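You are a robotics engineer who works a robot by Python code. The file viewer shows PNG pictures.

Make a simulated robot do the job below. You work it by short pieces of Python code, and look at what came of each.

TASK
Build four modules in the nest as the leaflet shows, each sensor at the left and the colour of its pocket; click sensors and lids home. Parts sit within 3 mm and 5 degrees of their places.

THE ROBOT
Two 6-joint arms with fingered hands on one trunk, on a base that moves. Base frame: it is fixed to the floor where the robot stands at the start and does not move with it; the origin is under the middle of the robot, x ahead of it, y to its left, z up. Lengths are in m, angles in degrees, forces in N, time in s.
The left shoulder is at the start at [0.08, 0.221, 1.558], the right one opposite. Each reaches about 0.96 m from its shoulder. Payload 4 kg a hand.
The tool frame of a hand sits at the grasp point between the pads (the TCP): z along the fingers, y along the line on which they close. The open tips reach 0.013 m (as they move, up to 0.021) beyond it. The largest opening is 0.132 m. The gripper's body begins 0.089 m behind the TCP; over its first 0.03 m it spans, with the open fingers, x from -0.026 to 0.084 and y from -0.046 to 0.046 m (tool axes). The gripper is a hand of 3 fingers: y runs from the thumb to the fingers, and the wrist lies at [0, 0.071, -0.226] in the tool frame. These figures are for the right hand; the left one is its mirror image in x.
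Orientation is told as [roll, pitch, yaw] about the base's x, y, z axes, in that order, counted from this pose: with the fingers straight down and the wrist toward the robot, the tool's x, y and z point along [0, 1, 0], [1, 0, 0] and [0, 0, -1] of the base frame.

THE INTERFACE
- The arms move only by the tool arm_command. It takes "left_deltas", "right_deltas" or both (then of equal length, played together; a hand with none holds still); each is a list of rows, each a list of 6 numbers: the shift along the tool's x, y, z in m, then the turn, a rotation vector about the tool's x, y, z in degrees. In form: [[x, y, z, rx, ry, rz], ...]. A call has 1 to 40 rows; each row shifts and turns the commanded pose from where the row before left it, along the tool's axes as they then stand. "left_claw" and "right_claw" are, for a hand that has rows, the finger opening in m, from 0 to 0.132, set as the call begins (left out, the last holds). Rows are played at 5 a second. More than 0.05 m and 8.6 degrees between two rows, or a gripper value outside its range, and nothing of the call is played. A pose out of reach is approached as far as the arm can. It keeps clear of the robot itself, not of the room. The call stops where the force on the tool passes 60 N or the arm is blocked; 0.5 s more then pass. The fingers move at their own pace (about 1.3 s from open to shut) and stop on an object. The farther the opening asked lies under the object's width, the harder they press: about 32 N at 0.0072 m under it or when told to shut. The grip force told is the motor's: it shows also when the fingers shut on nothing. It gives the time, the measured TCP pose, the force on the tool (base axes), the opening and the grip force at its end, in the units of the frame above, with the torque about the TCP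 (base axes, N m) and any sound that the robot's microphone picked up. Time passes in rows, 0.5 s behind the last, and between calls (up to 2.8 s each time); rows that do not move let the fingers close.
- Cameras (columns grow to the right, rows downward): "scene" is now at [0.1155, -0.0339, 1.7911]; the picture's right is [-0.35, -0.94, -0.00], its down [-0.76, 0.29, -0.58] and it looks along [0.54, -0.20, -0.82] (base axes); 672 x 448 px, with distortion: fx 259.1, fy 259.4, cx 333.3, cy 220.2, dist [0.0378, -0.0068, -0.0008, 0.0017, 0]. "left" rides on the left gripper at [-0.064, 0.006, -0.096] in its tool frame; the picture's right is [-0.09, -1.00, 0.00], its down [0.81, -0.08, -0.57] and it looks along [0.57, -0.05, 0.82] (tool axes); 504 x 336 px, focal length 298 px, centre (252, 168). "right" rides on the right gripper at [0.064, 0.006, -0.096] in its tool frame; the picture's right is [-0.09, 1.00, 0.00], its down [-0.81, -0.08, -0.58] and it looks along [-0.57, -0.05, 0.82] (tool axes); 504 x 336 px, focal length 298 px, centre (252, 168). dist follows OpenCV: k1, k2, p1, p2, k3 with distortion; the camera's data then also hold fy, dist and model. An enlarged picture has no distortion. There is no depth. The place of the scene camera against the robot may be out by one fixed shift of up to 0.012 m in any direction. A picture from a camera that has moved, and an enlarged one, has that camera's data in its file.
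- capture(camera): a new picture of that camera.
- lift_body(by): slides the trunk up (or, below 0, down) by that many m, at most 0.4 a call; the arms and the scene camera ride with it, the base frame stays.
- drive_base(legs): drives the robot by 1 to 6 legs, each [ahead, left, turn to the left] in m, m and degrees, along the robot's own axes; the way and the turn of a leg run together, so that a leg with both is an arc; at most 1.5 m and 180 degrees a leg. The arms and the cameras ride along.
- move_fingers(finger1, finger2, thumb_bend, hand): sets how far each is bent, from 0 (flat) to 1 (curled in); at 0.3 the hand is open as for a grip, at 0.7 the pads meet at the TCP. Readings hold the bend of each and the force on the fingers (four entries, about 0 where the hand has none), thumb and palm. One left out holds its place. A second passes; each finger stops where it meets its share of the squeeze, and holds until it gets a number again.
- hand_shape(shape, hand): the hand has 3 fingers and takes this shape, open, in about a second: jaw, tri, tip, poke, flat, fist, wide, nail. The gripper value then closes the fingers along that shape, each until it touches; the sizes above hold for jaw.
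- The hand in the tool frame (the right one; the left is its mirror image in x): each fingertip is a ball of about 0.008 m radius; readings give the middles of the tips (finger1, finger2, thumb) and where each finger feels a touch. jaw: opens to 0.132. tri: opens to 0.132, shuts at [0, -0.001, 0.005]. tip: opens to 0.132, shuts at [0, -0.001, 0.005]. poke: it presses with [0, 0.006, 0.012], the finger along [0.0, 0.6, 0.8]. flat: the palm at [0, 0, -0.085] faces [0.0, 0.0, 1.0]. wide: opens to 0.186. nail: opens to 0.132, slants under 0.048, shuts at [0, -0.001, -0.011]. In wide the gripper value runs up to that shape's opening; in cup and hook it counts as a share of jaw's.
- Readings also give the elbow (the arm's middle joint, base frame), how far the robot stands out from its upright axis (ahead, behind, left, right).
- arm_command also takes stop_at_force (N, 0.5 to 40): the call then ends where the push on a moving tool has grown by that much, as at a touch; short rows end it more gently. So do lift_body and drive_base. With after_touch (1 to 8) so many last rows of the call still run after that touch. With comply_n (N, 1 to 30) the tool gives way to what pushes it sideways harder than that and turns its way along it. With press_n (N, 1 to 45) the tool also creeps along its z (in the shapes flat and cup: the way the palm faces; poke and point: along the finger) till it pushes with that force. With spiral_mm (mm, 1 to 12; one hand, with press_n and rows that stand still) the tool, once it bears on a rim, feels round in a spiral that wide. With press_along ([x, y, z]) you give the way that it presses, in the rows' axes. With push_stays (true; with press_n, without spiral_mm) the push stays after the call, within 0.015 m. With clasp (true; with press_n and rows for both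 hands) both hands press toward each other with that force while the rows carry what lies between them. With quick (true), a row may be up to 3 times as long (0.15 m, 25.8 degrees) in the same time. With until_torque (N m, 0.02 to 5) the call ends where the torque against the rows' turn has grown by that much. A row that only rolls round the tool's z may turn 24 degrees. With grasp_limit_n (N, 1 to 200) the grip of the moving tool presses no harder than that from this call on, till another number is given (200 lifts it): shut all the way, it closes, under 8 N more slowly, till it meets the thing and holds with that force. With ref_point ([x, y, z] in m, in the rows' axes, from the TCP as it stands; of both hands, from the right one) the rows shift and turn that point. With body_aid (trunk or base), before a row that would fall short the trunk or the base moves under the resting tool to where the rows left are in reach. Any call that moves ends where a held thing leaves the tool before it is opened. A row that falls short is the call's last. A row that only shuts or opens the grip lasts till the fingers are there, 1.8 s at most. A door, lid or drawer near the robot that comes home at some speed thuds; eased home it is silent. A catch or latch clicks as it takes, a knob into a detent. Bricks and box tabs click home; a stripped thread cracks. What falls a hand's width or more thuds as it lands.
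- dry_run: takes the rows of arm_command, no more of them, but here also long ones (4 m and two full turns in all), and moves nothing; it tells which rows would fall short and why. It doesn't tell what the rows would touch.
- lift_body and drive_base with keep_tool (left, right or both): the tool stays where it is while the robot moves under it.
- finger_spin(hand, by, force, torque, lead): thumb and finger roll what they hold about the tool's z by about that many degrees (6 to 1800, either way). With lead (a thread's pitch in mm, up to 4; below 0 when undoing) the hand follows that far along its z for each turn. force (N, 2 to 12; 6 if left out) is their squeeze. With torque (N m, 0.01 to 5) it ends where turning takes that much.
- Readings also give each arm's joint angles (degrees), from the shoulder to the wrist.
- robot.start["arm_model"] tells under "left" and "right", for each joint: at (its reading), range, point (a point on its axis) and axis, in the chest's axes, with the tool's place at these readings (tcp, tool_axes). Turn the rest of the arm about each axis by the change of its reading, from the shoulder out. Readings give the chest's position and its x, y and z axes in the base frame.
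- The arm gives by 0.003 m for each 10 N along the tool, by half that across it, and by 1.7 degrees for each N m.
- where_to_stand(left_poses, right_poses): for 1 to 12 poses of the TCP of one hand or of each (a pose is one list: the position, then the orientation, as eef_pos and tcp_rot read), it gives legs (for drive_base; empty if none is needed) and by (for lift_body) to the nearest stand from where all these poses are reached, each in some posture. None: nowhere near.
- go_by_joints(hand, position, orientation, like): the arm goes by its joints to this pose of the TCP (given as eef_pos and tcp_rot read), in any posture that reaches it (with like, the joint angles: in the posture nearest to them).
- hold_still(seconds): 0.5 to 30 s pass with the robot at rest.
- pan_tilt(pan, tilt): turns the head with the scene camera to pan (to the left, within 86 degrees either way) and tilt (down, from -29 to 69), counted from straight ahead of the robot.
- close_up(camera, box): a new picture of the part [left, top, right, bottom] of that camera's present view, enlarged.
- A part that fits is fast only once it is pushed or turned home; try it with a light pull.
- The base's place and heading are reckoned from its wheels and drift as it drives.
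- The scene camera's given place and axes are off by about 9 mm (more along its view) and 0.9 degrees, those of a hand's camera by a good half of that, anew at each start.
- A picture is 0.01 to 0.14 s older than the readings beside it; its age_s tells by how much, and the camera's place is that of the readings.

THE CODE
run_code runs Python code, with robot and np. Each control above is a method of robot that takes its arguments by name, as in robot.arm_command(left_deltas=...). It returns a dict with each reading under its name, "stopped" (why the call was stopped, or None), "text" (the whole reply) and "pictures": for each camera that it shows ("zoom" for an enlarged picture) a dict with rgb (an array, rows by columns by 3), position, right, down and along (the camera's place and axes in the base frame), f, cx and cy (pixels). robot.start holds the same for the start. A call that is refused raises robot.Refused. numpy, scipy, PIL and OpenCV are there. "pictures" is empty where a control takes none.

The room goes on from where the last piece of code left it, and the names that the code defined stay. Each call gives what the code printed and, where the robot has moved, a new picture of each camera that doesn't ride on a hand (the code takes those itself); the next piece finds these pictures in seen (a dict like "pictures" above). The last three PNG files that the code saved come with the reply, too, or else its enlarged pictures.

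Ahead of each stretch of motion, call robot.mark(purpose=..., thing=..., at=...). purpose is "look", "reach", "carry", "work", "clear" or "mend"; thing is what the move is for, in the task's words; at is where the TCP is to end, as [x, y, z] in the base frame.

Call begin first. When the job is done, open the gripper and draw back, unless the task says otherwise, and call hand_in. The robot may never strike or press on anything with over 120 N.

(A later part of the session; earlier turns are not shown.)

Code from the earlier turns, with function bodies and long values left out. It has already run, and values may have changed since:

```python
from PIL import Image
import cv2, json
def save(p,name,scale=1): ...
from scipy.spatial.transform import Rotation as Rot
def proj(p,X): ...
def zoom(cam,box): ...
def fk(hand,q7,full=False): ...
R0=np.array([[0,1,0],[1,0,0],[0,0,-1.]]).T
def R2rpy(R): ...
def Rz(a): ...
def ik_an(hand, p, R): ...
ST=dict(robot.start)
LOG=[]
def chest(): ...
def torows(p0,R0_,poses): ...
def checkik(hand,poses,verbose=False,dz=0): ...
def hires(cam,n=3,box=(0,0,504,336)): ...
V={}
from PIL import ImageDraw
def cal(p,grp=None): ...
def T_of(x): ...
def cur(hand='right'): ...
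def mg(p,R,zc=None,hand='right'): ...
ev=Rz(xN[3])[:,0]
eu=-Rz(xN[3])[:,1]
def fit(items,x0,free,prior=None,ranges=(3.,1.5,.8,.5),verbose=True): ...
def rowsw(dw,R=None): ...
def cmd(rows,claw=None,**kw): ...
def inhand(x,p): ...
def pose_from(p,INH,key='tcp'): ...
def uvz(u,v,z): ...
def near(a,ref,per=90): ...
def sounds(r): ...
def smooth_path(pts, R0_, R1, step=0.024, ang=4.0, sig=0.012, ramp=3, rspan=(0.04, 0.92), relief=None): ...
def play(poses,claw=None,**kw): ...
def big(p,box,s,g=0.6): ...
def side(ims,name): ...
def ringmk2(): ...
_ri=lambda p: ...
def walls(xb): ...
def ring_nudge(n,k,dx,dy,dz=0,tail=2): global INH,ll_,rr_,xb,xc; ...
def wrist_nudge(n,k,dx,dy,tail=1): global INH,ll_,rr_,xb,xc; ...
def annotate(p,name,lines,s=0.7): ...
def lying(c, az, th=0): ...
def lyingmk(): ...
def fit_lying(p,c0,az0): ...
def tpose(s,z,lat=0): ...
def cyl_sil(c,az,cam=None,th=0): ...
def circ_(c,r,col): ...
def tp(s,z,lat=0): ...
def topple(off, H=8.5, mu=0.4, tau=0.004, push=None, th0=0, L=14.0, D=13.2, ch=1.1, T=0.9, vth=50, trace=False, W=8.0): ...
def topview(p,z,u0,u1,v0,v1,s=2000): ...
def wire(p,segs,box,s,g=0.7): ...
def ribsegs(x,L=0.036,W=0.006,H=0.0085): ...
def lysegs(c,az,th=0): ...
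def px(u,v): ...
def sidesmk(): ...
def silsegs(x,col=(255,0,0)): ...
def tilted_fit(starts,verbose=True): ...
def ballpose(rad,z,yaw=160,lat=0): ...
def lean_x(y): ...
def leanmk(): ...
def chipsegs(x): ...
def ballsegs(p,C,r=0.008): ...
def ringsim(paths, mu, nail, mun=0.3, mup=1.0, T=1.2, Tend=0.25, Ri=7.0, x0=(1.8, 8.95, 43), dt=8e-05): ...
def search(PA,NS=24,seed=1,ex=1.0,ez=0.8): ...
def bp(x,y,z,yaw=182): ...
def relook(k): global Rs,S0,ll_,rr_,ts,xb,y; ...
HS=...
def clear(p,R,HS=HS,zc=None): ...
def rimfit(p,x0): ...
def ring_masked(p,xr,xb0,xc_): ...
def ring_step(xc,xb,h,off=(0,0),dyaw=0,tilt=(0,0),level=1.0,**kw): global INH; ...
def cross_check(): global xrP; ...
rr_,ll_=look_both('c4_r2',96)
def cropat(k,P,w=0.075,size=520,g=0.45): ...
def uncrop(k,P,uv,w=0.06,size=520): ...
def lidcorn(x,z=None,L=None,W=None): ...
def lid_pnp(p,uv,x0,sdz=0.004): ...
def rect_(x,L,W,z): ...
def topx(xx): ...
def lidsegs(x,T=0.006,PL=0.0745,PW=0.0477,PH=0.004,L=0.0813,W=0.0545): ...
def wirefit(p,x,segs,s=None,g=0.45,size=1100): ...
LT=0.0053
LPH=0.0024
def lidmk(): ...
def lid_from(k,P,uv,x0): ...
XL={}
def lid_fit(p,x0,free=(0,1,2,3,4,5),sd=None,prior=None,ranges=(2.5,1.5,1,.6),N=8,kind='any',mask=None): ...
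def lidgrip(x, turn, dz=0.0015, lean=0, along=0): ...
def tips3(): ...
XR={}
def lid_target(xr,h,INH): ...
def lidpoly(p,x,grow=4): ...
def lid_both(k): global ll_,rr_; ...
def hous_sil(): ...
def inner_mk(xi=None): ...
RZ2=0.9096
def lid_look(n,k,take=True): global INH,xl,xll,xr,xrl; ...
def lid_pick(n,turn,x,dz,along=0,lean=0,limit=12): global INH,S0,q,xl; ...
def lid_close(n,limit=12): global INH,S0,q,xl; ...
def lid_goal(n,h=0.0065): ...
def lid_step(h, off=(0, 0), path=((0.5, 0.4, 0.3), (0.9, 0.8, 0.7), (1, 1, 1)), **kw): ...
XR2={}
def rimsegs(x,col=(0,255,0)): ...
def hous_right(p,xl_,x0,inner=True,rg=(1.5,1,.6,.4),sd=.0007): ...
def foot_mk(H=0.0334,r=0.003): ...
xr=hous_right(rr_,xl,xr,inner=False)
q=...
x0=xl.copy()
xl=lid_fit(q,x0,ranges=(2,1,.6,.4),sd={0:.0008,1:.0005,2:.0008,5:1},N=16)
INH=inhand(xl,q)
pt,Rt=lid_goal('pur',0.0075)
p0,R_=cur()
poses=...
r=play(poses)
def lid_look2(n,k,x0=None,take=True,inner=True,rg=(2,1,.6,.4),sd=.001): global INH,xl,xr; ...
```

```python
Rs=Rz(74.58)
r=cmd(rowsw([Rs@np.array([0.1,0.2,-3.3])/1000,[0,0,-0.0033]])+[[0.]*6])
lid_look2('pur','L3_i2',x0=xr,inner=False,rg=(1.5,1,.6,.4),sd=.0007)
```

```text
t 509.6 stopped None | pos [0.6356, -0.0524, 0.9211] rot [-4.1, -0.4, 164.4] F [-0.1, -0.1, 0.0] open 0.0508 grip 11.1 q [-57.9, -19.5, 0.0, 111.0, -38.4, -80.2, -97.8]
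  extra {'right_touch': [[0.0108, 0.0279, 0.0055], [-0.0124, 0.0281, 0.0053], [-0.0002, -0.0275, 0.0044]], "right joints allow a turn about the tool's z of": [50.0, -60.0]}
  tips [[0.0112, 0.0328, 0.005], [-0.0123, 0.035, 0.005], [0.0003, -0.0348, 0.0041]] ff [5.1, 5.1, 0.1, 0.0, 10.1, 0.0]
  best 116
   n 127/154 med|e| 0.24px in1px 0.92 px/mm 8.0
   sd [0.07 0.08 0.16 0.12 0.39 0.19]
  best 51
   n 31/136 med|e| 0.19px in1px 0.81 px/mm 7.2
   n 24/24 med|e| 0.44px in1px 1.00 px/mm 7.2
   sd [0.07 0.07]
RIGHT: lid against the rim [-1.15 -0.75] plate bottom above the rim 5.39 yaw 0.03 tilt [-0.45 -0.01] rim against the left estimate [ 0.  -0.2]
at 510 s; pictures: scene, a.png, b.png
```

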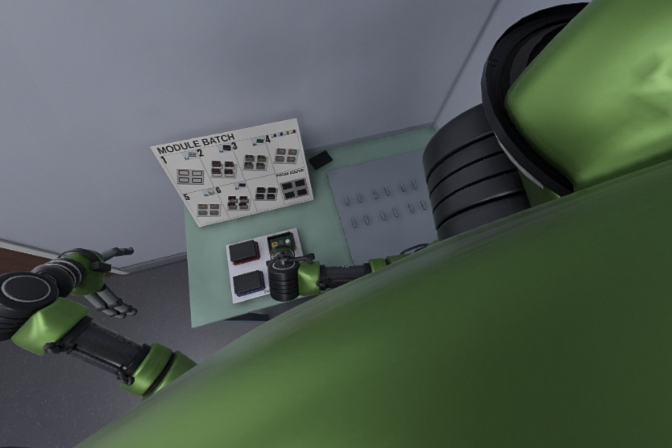

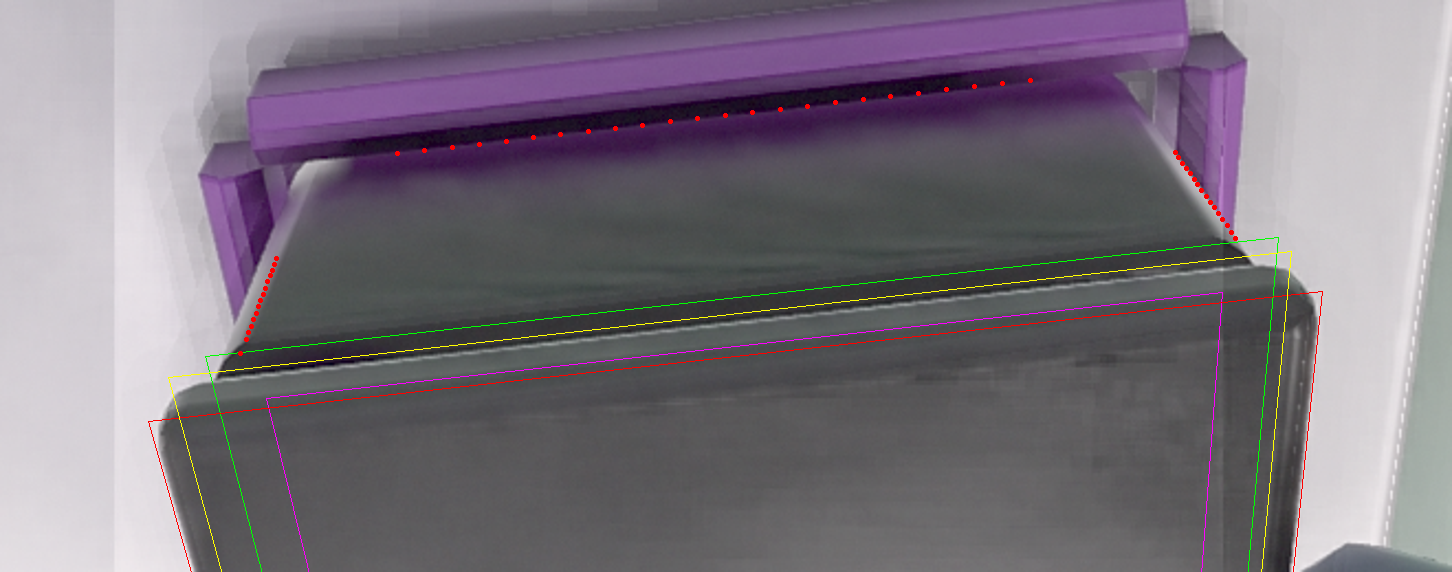

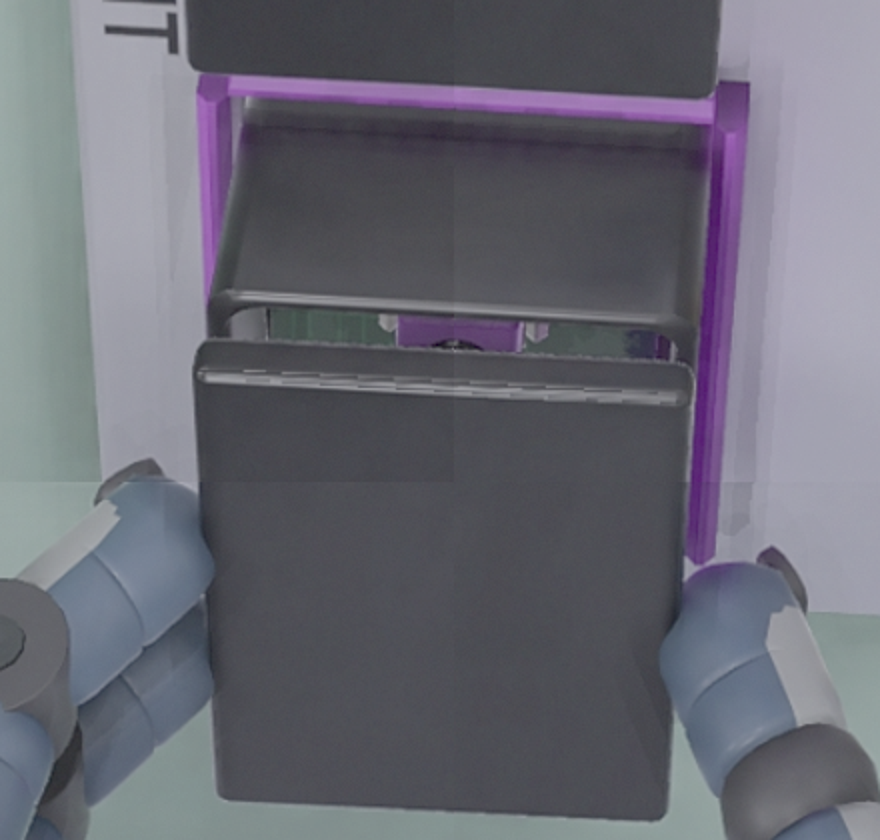

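```python
robot.mark(purpose='work',thing='lid',at=[float(a) for a in cur()[0]-[0,0,0.0054]])
r=cmd(rowsw([Rs@np.array([1.0,0.3,-1.0])/1000]+[[0,0,-0.0015]]*7),stop_at_force=12); print(sounds(r),r['right_force'],LOG[-1].get('right_touch'))
lid_look2('pur','L3_i3',x0=xr,inner=False,rg=(1.5,1,.6,.4),sd=.0007)
```

```text
t 511.8 stopped stopped in row 8 (right hand): the force on the tool changed by as much as was asked; the commanded pose now lies on the row's line, as far along as the tool got | pos [0.6349, -0.0515, 0.9155] rot [-4.2, -0.3, 164.4] F [-1.5, 0.4, 3.6] open 0.0504 grip 11.1 q [-58.0, -19.3, 0.0, 109.9, -38.6, -79.6, -97.1]
  extra {'right_touch': [[0.0114, 0.0266, 0.0056], [-0.0121, 0.0277, 0.0047], [0.0004, -0.0263, 0.0036]], "right joints allow a turn about the tool's z of": [60.0, -60.0], 'heard': 'snap', 'stopped in row 8 (right hand)': "the force on the tool changed by as much as was asked; the commanded pose now lies on the row's line, as far along as the tool got"}
  tips [[0.0112, 0.0328, 0.005], [-0.0125, 0.0336, 0.0048], [0.0003, -0.0348, 0.0041]] ff [5.4, 6.1, 0.0, 0.1, 10.8, 0.0]
['heard: snap'] [-1.5, 0.4, 3.6] [[0.0114, 0.0266, 0.0056], [-0.0121, 0.0277, 0.0047], [0.0004, -0.0263, 0.0036]]
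  best 115
   n 128/154 med|e| 0.39px in1px 0.86 px/mm 8.1
   sd [0.07 0.08 0.16 0.12 0.41 0.19]
  best 44
   n 27/136 med|e| 0.37px in1px 0.78 px/mm 7.5
   n 24/24 med|e| 0.54px in1px 0.75 px/mm 7.5
   sd [0.08 0.07]
RIGHT: lid against the rim [-0.47 -0.63] plate bottom above the rim 1.24 yaw -0.1 tilt [-0.64  0.15] rim against the left estimate [-0.6  1.1]
at 512 s; pictures: scene, a.png, b.png
```

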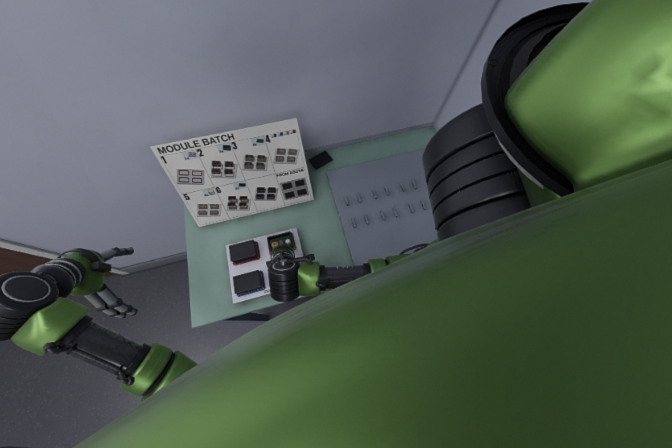

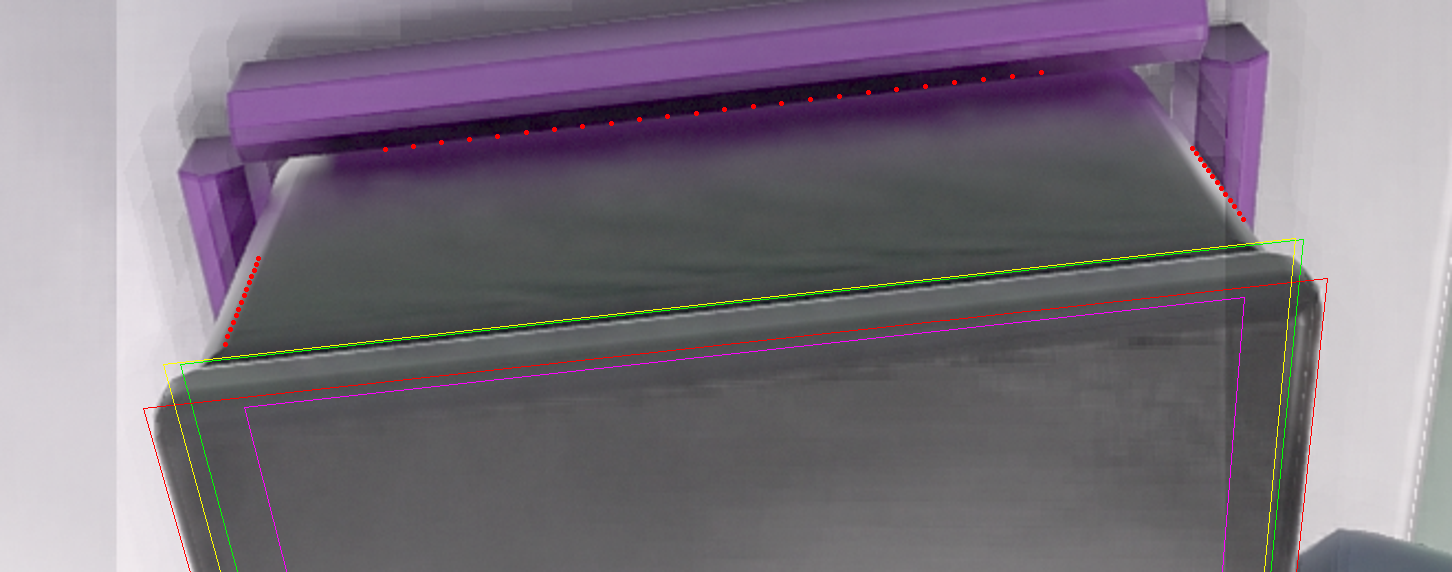

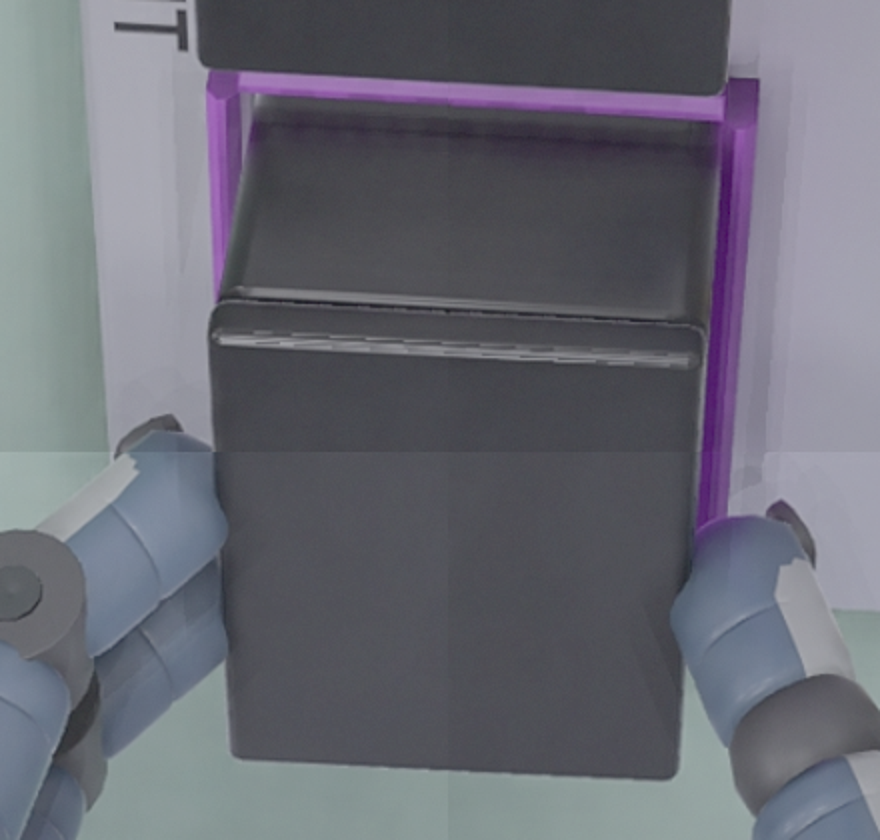

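```python
import inspect
print(HS, XL['L1'])
robot.mark(purpose='clear',thing='lid of the purple module',at=[0.635,-0.0515,0.935])
r=cmd(rowsw([[0,0,0.002]])+[[0.]*6]+rowsw([[0,0,0.005],[0,0,0.009]]),0.068,grasp_limit_n=200)
print(sounds(r))
V['r_pur_done']=hires('right',3); V['l_pur_done']=hires('left',3)
save(V['r_pur_done'],'a.png') if False else None
big(cal(V['r_pur_done']),(0,0,1512,1008),0.8,0.6).save('a.png'); big(cal(V['l_pur_done']),(0,0,1512,1008),0.8,0.6).save('b.png')
```

```text
[((0.064, -0.02, -0.104), 0.022), ((0.064, 0.03, -0.104), 0.022), ((0, -0.016, -0.105), 0.03), ((0, -0.016, -0.13), 0.03), ((0, 0.016, -0.105), 0.03), ((0, 0.016, -0.13), 0.03), ((0, 0.035, -0.17), 0.045), ((0, 0.0707, -0.2256), 0.062), ((-0.012, 0.1016, -0.0116), 0.01), ((-0.012, 0.07, -0.045), 0.013), ((0, -0.04, -0.02), 0.013), ((0, -0.05, -0.05), 0.016), ((0, -0.019, 0.005), 0.01), ((0.012, 0.04, -0.015), 0.013), ((0.012, 0.05, -0.045), 0.014)] [ 0.9751 -0.362   0.8687 93.774   0.3994 -0.7838]
t 513.2 stopped None | pos [0.6349, -0.0499, 0.931] rot [-4.2, -0.3, 164.4] F [0.5, 0.6, 0.6] open 0.0671 grip 0.1 q [-58.1, -19.4, 0.0, 112.7, -38.3, -81.7, -98.7]
  extra {"right joints allow a turn about the tool's z of": [50.0, -60.0]}
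  tips [[0.0115, 0.0419, 0.005], [-0.0123, 0.041, 0.0046], [0.0001, -0.0428, 0.0045]] ff [0.0, 0.0, 0.1, 0.0, 0.1, 0.0]
[]
at 513 s; pictures: scene, a.png, b.png
```

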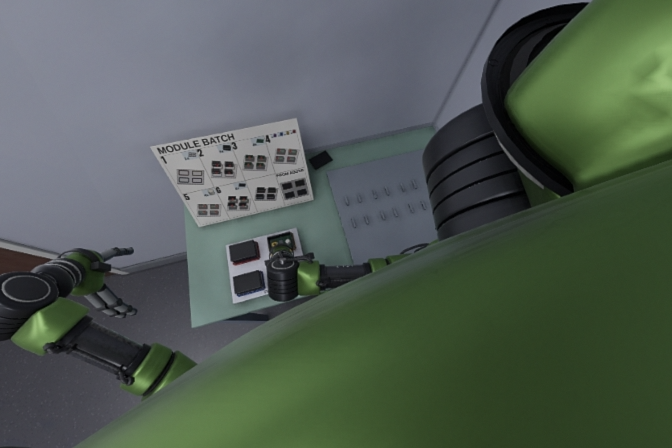

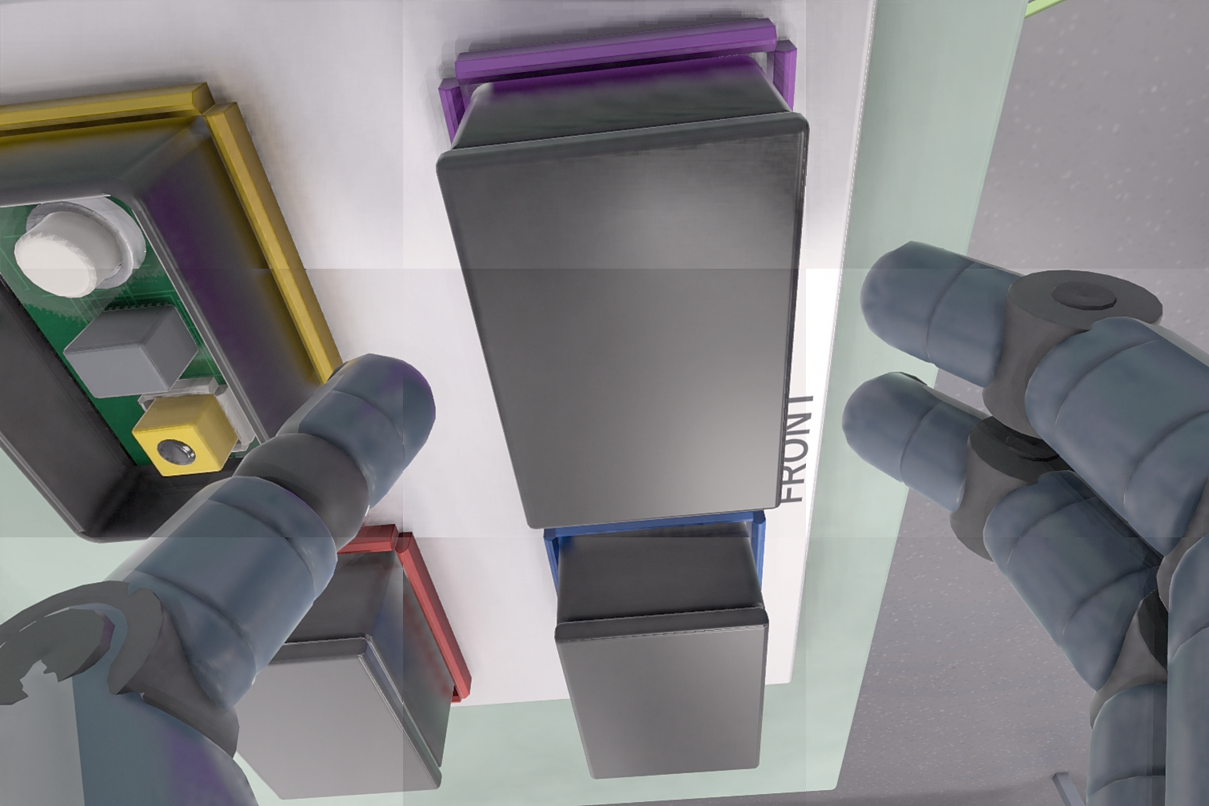

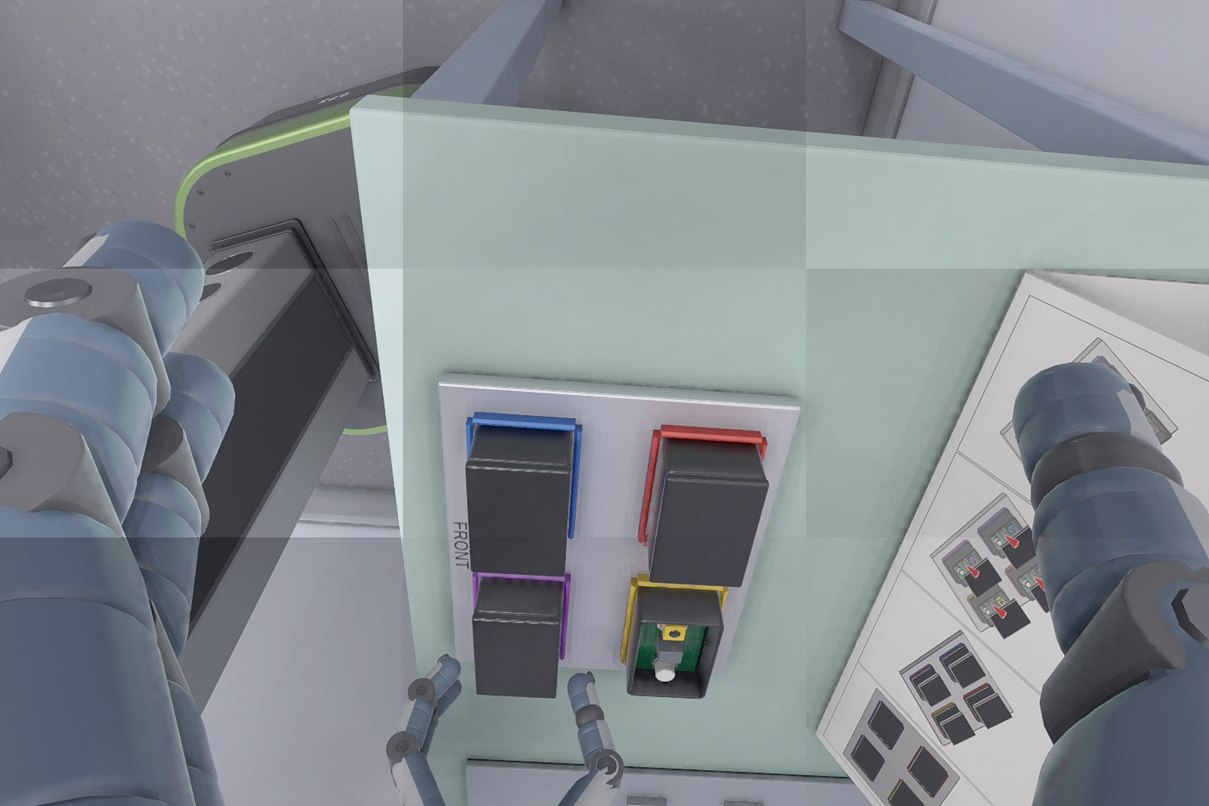

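```python
import types
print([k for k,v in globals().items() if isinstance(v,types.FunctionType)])
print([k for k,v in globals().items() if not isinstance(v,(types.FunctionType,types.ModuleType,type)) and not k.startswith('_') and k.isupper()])
print(list(V.keys())[-90:])
z=zoom('scene',[285,125,375,185]); Image.fromarray(((z['rgb']/255.)**0.7*255).astype(np.uint8)).resize((1344,896),Image.LANCZOS).save('a.png')
```

```text
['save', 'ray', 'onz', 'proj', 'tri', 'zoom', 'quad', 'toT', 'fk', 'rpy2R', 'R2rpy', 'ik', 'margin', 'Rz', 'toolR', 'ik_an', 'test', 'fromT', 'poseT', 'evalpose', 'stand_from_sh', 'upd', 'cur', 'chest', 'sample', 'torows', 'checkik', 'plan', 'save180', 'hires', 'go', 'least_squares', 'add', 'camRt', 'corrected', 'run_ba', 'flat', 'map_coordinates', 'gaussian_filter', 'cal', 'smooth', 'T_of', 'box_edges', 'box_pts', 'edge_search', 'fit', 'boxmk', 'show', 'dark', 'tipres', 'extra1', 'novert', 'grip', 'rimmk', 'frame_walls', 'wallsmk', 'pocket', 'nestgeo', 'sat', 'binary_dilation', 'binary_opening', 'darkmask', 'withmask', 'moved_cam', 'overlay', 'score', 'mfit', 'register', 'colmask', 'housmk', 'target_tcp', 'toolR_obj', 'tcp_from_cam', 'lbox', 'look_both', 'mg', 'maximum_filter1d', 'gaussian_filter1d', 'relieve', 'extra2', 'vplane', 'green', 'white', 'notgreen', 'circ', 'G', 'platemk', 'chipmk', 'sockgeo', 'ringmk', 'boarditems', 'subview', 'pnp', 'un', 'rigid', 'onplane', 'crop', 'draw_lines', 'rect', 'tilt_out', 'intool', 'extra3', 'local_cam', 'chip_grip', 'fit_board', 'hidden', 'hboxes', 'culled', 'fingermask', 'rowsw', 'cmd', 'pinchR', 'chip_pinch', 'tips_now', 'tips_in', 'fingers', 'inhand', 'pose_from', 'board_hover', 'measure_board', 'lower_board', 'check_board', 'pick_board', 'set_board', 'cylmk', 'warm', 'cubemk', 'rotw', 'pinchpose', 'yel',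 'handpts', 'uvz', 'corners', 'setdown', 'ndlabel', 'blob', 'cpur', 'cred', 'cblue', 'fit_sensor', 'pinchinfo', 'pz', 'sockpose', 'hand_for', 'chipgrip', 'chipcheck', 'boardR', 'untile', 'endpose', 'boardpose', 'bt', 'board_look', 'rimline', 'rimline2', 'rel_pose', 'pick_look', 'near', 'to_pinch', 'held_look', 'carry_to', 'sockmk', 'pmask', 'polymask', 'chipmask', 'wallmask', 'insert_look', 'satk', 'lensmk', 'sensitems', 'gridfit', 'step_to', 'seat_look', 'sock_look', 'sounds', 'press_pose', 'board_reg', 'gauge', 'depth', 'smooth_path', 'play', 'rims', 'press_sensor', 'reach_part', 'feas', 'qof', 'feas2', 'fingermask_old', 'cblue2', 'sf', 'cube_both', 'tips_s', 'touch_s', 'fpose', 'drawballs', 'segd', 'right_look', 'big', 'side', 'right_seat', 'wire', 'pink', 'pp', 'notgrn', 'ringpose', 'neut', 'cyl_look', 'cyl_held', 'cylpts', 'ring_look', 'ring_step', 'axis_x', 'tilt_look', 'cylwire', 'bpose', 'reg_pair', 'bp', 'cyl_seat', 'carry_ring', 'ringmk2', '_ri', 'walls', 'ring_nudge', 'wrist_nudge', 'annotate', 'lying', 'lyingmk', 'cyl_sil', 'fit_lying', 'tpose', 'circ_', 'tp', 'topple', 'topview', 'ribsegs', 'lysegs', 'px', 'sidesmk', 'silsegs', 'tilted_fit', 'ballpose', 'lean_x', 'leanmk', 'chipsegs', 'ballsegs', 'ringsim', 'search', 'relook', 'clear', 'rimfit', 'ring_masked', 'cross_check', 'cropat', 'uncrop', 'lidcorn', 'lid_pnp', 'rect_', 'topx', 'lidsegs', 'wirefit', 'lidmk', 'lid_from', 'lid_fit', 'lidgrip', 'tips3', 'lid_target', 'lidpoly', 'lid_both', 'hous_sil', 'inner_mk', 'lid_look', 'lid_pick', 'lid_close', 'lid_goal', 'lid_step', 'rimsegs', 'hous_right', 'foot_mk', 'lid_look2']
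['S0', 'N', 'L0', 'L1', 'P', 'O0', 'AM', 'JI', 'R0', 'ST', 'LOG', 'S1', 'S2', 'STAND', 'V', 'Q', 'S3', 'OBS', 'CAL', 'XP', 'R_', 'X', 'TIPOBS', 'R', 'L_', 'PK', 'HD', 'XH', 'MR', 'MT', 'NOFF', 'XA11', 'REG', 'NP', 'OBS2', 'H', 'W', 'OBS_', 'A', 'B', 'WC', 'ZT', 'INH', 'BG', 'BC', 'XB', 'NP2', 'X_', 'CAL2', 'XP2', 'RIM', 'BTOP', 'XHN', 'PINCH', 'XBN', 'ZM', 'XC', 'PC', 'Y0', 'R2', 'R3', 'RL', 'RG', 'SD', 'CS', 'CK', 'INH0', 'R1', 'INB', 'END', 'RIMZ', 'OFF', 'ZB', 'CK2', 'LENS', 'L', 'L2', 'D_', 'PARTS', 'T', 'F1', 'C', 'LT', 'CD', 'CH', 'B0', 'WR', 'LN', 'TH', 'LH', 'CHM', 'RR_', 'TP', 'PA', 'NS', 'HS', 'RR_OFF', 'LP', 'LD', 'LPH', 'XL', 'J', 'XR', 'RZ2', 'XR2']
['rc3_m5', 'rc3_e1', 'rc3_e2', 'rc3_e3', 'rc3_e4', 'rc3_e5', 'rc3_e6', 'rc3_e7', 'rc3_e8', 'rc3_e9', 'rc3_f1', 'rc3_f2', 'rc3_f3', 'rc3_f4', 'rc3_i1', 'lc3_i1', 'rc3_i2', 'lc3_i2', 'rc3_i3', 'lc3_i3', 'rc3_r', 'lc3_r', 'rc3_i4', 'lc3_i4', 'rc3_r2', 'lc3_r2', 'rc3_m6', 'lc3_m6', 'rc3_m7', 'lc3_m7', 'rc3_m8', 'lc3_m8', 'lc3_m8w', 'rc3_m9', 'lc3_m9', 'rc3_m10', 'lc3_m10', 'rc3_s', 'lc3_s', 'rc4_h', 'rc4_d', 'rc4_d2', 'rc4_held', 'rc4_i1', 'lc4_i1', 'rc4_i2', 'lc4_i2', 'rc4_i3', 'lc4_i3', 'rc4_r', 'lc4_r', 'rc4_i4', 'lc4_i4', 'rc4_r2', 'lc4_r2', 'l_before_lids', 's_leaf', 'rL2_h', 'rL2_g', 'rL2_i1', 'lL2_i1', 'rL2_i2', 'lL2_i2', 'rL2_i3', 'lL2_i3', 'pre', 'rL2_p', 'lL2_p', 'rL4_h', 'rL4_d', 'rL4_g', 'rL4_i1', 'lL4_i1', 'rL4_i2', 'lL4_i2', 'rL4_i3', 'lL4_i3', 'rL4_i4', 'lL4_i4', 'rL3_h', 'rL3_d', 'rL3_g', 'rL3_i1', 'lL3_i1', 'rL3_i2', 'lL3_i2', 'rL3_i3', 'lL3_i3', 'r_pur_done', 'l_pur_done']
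at 513 s; pictures: a.png
```

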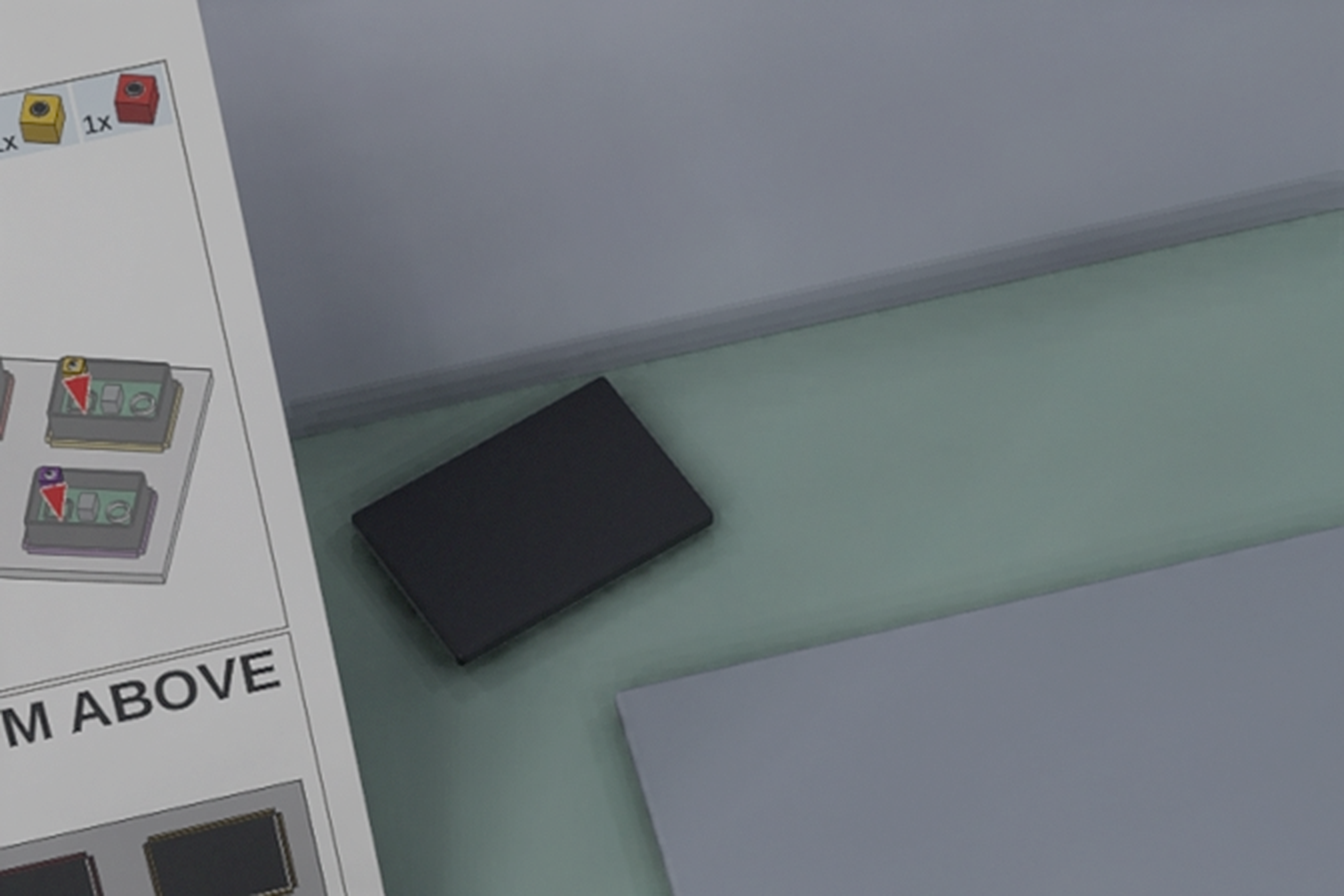

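```python
l=cal(robot.capture(camera='left')['pictures']['left']|{'cam':'left'})
pc,Rc=cur()
def handside(p,pc,Rc,x=0,s=5000,yr=(-0.10,0.10),zr=(-0.13,0.03)):
    Y,Z=np.meshgrid(np.arange(yr[0],yr[1],1/s),np.arange(zr[0],zr[1],1/s)); P=pc+np.stack([0*Y+x,Y,Z],-1)@Rc.T
    uv=proj(p,P.reshape(-1,3)).reshape(Y.shape+(2,)).astype(np.float32)
    im=cv2.remap(np.asarray(p['rgb']).astype(np.uint8),uv[...,0]-0.5,uv[...,1]-0.5,cv2.INTER_LINEAR)
    im=Image.fromarray(((im/255.)**0.7*255).astype(np.uint8)); d=ImageDraw.Draw(im)
    for y in np.arange(-0.1,0.101,0.01): d.line([((y-yr[0])*s,0),((y-yr[0])*s,im.size[1])],fill=(255,255,0) if round(y*100)%5==0 else (120,120,60)); d.text(((y-yr[0])*s+2,2),f'{y*1000:.0f}',fill=(255,0,0))
    for z in np.arange(-0.13,0.031,0.01): d.line([(0,(z-zr[0])*s),(im.size[0],(z-zr[0])*s)],fill=(255,255,0) if round(z*100)%5==0 else (120,120,60)); d.text((2,(z-zr[0])*s+2),f'{z*1000:.0f}',fill=(255,0,0))
    return im
handside(cal(V['l_pur_done']),pc,Rc).save('a.png')
for k in V:
    if k.startswith('l') and V[k].get('cam')=='left' and ('r'+k[1:]) in V and V[k]['rgb'].shape[0]>900: print(k,end=' ')
```

```text
l62 l63 l64 l_pur_done
at 513 s; pictures: a.png
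```

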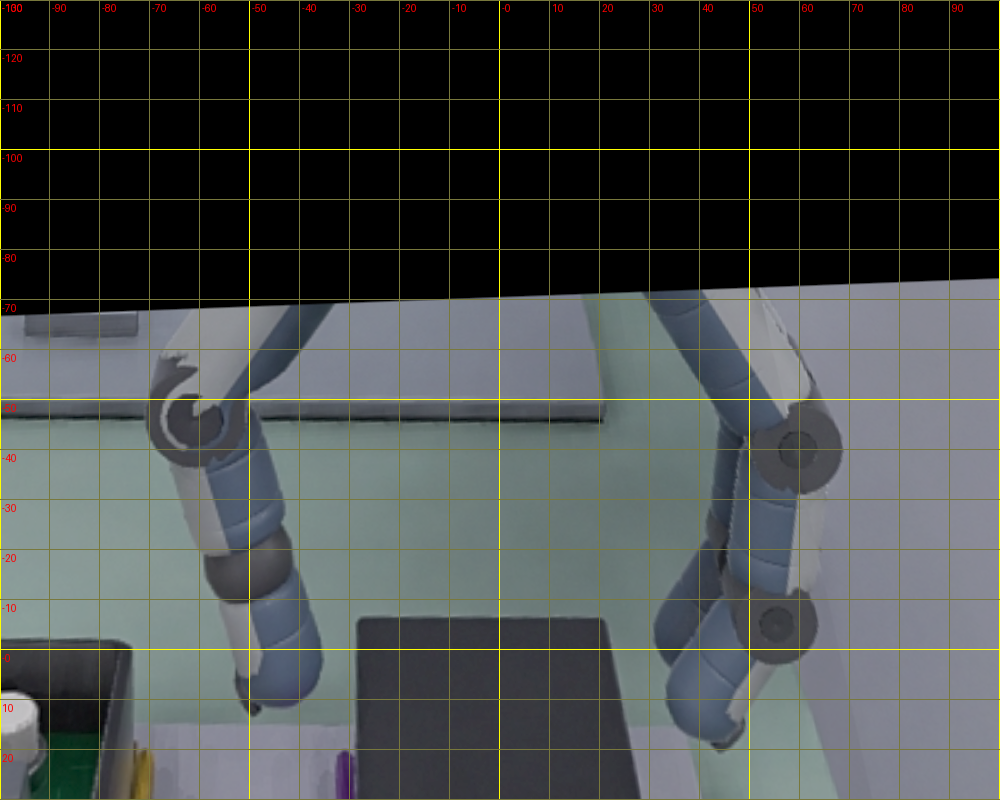

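```python
def HSo(o):  # hand spheres at an opening o
    t=o/2+0.008; k=0.0595+(t-0.042)*0.42
    return [((0.064,-0.02,-0.104),0.022),((0.064,0.03,-0.104),0.022),((0,-0.016,-0.105),0.03),((0,-0.016,-0.13),0.03),((0,0.016,-0.105),0.03),((0,0.016,-0.13),0.03),((0,0.035,-0.17),0.045),((0,0.0707,-0.2256),0.062),
            ((0.012,t,0.003),0.01),((-0.012,t,0.003),0.01),((0,-t,0.003),0.01),((0.012,k,-0.05),0.012),((-0.012,k,-0.05),0.012),((0,-k-0.002,-0.05),0.012)]
def leafd(p,R,o):
    H_=HSo(o); P=np.array([p+R@np.array(a) for a,_ in H_]); r=np.array([b for _,b in H_])
    c,A=chest(); q_,D=ik_an('right',A.T@(p-c),A.T@R)
    if q_ is not None:
        J=c+fk('right',q_,True)[2]@A.T; P=np.vstack([P,J[3],(J[3]+P[7])/2,(J[3]+3*P[7])/4]); r=np.r_[r,0.07,0.05,0.05]
    U=np.c_[P@eu,P@ev,P[:,2]]; d=np.linalg.norm(U-np.clip(U,[0.86,-0.03,0.8],[1.10,0.4,1.055]),axis=1)-r
    return f'leaflet {d.min()*1000:.0f}({d.argmin()}) '+clear(p,R,H_)
tipw=np.array([0,0.088,-0.002])
for yaw in (60,67,74.6,82):
  for lean in (0,4):
    R=Rot.from_rotvec(-ev*np.radians(lean)).as_matrix()@Rz(yaw)@R0
    for v in (-0.095,-0.175):
        p=uvz(1.028,v,0.8767)-R@tipw; print(yaw,lean,v,np.round([p@eu,p@ev],3),leafd(p,R,0.16),round((p+R@[0,0,-0.2])@eu-p@eu,3))
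for a in (85,93.8):
  for u,v in ((1.03,-0.15),(1.03,-0.17),(1.025,-0.19)):
    x=np.r_[uvz(u,v,0.8687),a,0,0]; p,R=lidgrip(x,0,0.0005); print('grip',a,u,v,leafd(p,R,0.093))
x=np.r_[XR['yel'][:2],RZ2+LT,74.55,0,0]; p,R=lidgrip(x,0,0.0005); print('place',p,leafd(p,R,0.08),mg(p,R,1.585))
```

```text
60 0 -0.095 [ 1.006 -0.18 ] leaflet 31(7) right wall 335(10) back wall 14(7) 25(j5,el48) 0.0
60 0 -0.175 [ 1.006 -0.26 ] leaflet 106(7) right wall 255(10) back wall 14(7) 31(j5,el48) 0.0
60 4 -0.095 [ 1.006 -0.18 ] leaflet 31(7) right wall 335(10) back wall 30(7) 27(j5,el54) -0.014
60 4 -0.175 [ 1.006 -0.26 ] leaflet 106(7) right wall 255(10) back wall 30(7) 32(j5,el53) -0.014
67 0 -0.095 [ 1.016 -0.182] leaflet 32(7) right wall 331(10) back wall 12(7) 30(j5,el48) 0.0
67 0 -0.175 [ 1.016 -0.262] leaflet 106(7) right wall 251(10) back wall 12(7) 35(j5,el47) 0.0
67 4 -0.095 [ 1.017 -0.182] leaflet 31(7) right wall 331(10) back wall 28(7) 31(j5,el53) -0.014
67 4 -0.175 [ 1.017 -0.262] leaflet 106(7) right wall 251(10) back wall 28(7) 37(j5,el53) -0.014
74.6 0 -0.095 [ 1.028 -0.183] leaflet 32(7) right wall 329(10) back wall 10(7) 35(j5,el47) 0.0
74.6 0 -0.175 [ 1.028 -0.263] leaflet 107(7) right wall 249(10) back wall 10(7) 40(j5,el46) 0.0
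74.6 4 -0.095 [ 1.028 -0.183] leaflet 32(7) right wall 329(10) back wall 26(7) 36(j5,el52) -0.014
74.6 4 -0.175 [ 1.028 -0.263] leaflet 106(7) right wall 249(10) back wall 26(7) 42(j5,el52) -0.014
82 0 -0.095 [ 1.039 -0.182] leaflet 32(7) right wall 330(10) back wall 8(7) 40(j5,el46) 0.0
82 0 -0.175 [ 1.039 -0.262] leaflet 106(7) right wall 250(10) back wall 8(7) 43(j3,el45) 0.0
82 4 -0.095 [ 1.039 -0.182] leaflet 32(7) right wall 330(10) back wall 23(7) 41(j5,el52) -0.014
82 4 -0.175 [ 1.039 -0.262] leaflet 106(7) right wall 250(10) back wall 23(7) 47(j5,el51) -0.014
grip 85 1.03 -0.15 leaflet 5(7) right wall 382(13) back wall 21(7) 38(j5,el50)
grip 85 1.03 -0.17 leaflet 21(7) right wall 362(13) back wall 21(7) 39(j5,el50)
grip 85 1.025 -0.19 leaflet 39(7) right wall 342(13) back wall 26(7) 40(j5,el53)
grip 93.8 1.03 -0.15 leaflet 7(7) right wall 385(13) back wall 31(7) 43(j5,el53)
grip 93.8 1.03 -0.17 leaflet 24(7) right wall 365(13) back wall 31(7) 44(j5,el54)
grip 93.8 1.025 -0.19 leaflet 41(7) right wall 345(13) back wall 36(7) 45(j5,el56)
place [ 0.7362 -0.072   0.9201] leaflet 91(6) right wall 452(14) back wall 309(7) -9(j5,el88) -2(j5,el79)
at 513 s; pictures: none, as the robot has not moved
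```

```python
print({k:v for k,v in robot.start.items() if k not in ('pictures','arm_model','text')}.keys())
t=robot.start['text']; import re
print([l for l in t.split('\n') if any(w in l.lower() for w in ('trunk','lift','chest'))])
print([l for l in LOG[-1]['text'].split('\n') if any(w in l.lower() for w in ('trunk','lift','chest'))])
x=np.r_[XR['yel'][:2],RZ2+LT,74.55,0,0]; p,R=lidgrip(x,0,0.0005)
xg=np.r_[uvz(1.03,-0.175,0.8687),93.8,0,0]; pg,Rg=lidgrip(xg,0,0.0005)
Rd=Rot.from_rotvec(-ev*np.radians(3)).as_matrix()@Rz(78)@R0; pd=uvz(1.028,-0.175,0.8767)-Rd@tipw
for zc in (1.54,1.585,1.60,1.62,1.64,1.66,1.68,1.70): print(zc,mg(p,R,zc),mg(p+[0,0,0.04],R,zc),'grip',mg(pg,Rg,zc),'drag',mg(pd,Rd,zc))
print(robot.where_to_stand(right_poses=[list(map(float,np.r_[p,R2rpy(R)])),list(map(float,np.r_[p+[0,0,0.04],R2rpy(R)]))])['text'])
print(robot.where_to_stand(right_poses=[list(map(float,np.r_[p,R2rpy(R)])),list(map(float,np.r_[p+[0,0,0.04],R2rpy(R)])),list(map(float,np.r_[pg,R2rpy(Rg)])),list(map(float,np.r_[pd,R2rpy(Rd)]))])['text'])
print(sorted(set(round(l['chest'][2] if isinstance(l.get('chest'),list) and np.ndim(l['chest'])==1 else 0,2) for l in LOG)) , [k for k in LOG[-1] if 'chest' in k or 'trunk' in k or 'lift' in k])
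```

```text
dict_keys(['stopped', 'time_s', 'left_eef_pos', 'left_tcp_rot', 'left_force', 'left_moment', 'left_opening', 'left_finger_force', 'left_shape', 'left_bend', 'left_finger forces', 'left_fingertips', 'left_joint angles', 'left_elbow', 'right_eef_pos', 'right_tcp_rot', 'right_force', 'right_moment', 'right_opening', 'right_finger_force', 'right_shape', 'right_bend', 'right_finger forces', 'right_fingertips', 'right_joint angles', 'right_elbow', 'trunk travel left (down, up)', 'robot x, y, heading', 'stands out', 'chest position', 'chest axes', 'head pan, tilt'])
['trunk travel left (down, up): [-0.811, 0.029]', 'chest position: [0.0038, -0.0025, 1.5585]', 'chest axes: [[1.0, 0.0, -0.0024], [0.0, 1.0, 0.0017], [0.0024, -0.0017, 1.0]]']
['trunk travel left (down, up): [-0.794, 0.046]', 'chest position: [0.3517, -0.0577, 1.5401]', 'chest axes: [[0.9972, 0.0747, -0.0011], [-0.0747, 0.9972, -0.0003], [0.0011, 0.0004, 1.0]]']
1.54 -9(j5,el88) -15(j5,el95) grip 44(j5,el54) drag 44(j5,el50)
1.585 -2(j5,el79) -9(j5,el87) grip 36(j3,el38) drag 29(j3,el31)
1.6 0(j5,el76) -6(j5,el84) grip 26(j3,el28) drag X0.722
1.62 4(j5,el71) -3(j5,el80) grip X0.728 drag X0.736
1.64 7(j5,el66) 0(j5,el76) grip X0.742 drag X0.750
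1.66 11(j5,el61) 4(j5,el71) grip X0.757 drag X0.765
1.68 15(j5,el54) 7(j5,el66) grip X0.772 drag X0.779
1.7 20(j5,el46) 11(j5,el61) grip X0.787 drag X0.794
legs: [[0.0, 0.225, 0.0]]
by: 0.0
legs: None
by: None
[0] ['trunk travel left (down, up)', 'chest position', 'chest axes']
at 513 s; pictures: scene
```

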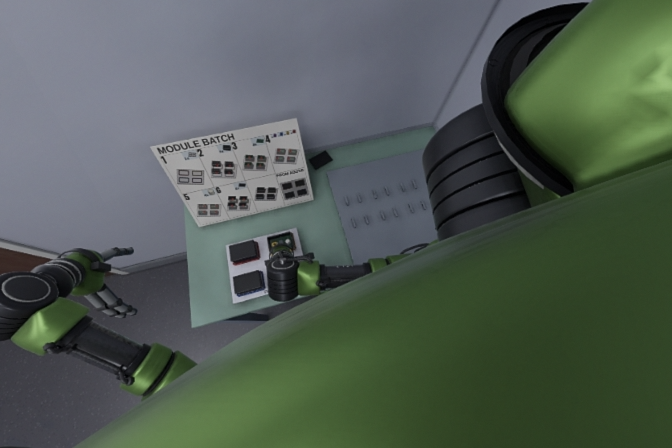

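```python
c,A=chest()
for dx in (0,-0.08,-0.12,-0.16,-0.2):
    print(dx,[ (dy,mg(p-A@[dx,dy,0],R),mg(p+[0,0,0.035]-A@[dx,dy,0],R)) for dy in (0,0.08,0.16,0.22)])
print(ST['left_opening'],ST['left_fingertips'],ST['left_bend'],ST['stands out'],ST['left_elbow'])
pl,Rl=cur('left'); a=handside(cal(V['l_pur_done']),pl,Rl,x=-0.020,s=4000,yr=(-0.11,0.11),zr=(-0.08,0.04)); b=handside(cal(V['l_pur_done']),pl,Rl,x=-0.012,s=4000,yr=(-0.11,0.11),zr=(-0.08,0.04))
side([a,b],'a.png')
z=zoom('scene',[50,235,170,325]); Image.fromarray(((z['rgb']/255.)**0.7*255).astype(np.uint8)).resize((1344,896),Image.LANCZOS).save('b.png')
```

```text
0 [(0, '-9(j5,el88)', '-15(j5,el94)'), (0.08, '-5(j5,el95)', '-10(j5,el101)'), (0.16, '1(j5,el100)', '-3(j5,el105)'), (0.22, '7(j5,el101)', '3(j5,el107)')]
-0.08 [(0, '-4(j5,el74)', '-9(j5,el80)'), (0.08, '-1(j5,el82)', '-6(j5,el88)'), (0.16, '4(j5,el86)', '-1(j5,el92)'), (0.22, '9(j5,el88)', '4(j5,el94)')]
-0.12 [(0, '-0(j5,el65)', '-6(j5,el72)'), (0.08, '2(j5,el73)', '-3(j5,el80)'), (0.16, '6(j5,el78)', '1(j5,el85)'), (0.22, '10(j5,el80)', '6(j5,el86)')]
-0.16 [(0, '4(j5,el54)', '-2(j5,el62)'), (0.08, '5(j5,el63)', '-0(j5,el71)'), (0.16, '9(j5,el69)', '4(j5,el76)'), (0.22, '12(j5,el70)', '8(j5,el77)')]
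-0.2 [(0, '11(j5,el37)', '4(j5,el49)'), (0.08, '10(j5,el51)', '4(j5,el59)'), (0.16, '12(j5,el57)', '7(j5,el65)'), (0.22, '16(j5,el59)', '10(j5,el67)')]
0.1319 [[-0.0117, 0.0735, 0.0049], [0.0122, 0.0742, 0.0049], [-0.0002, -0.0753, 0.0032]] [0.3, 0.3, 0.3] [0.523, 0.29, 0.394, 0.368] [0.4162, 0.1712, 1.1625]
at 513 s; pictures: a.png, b.png
```

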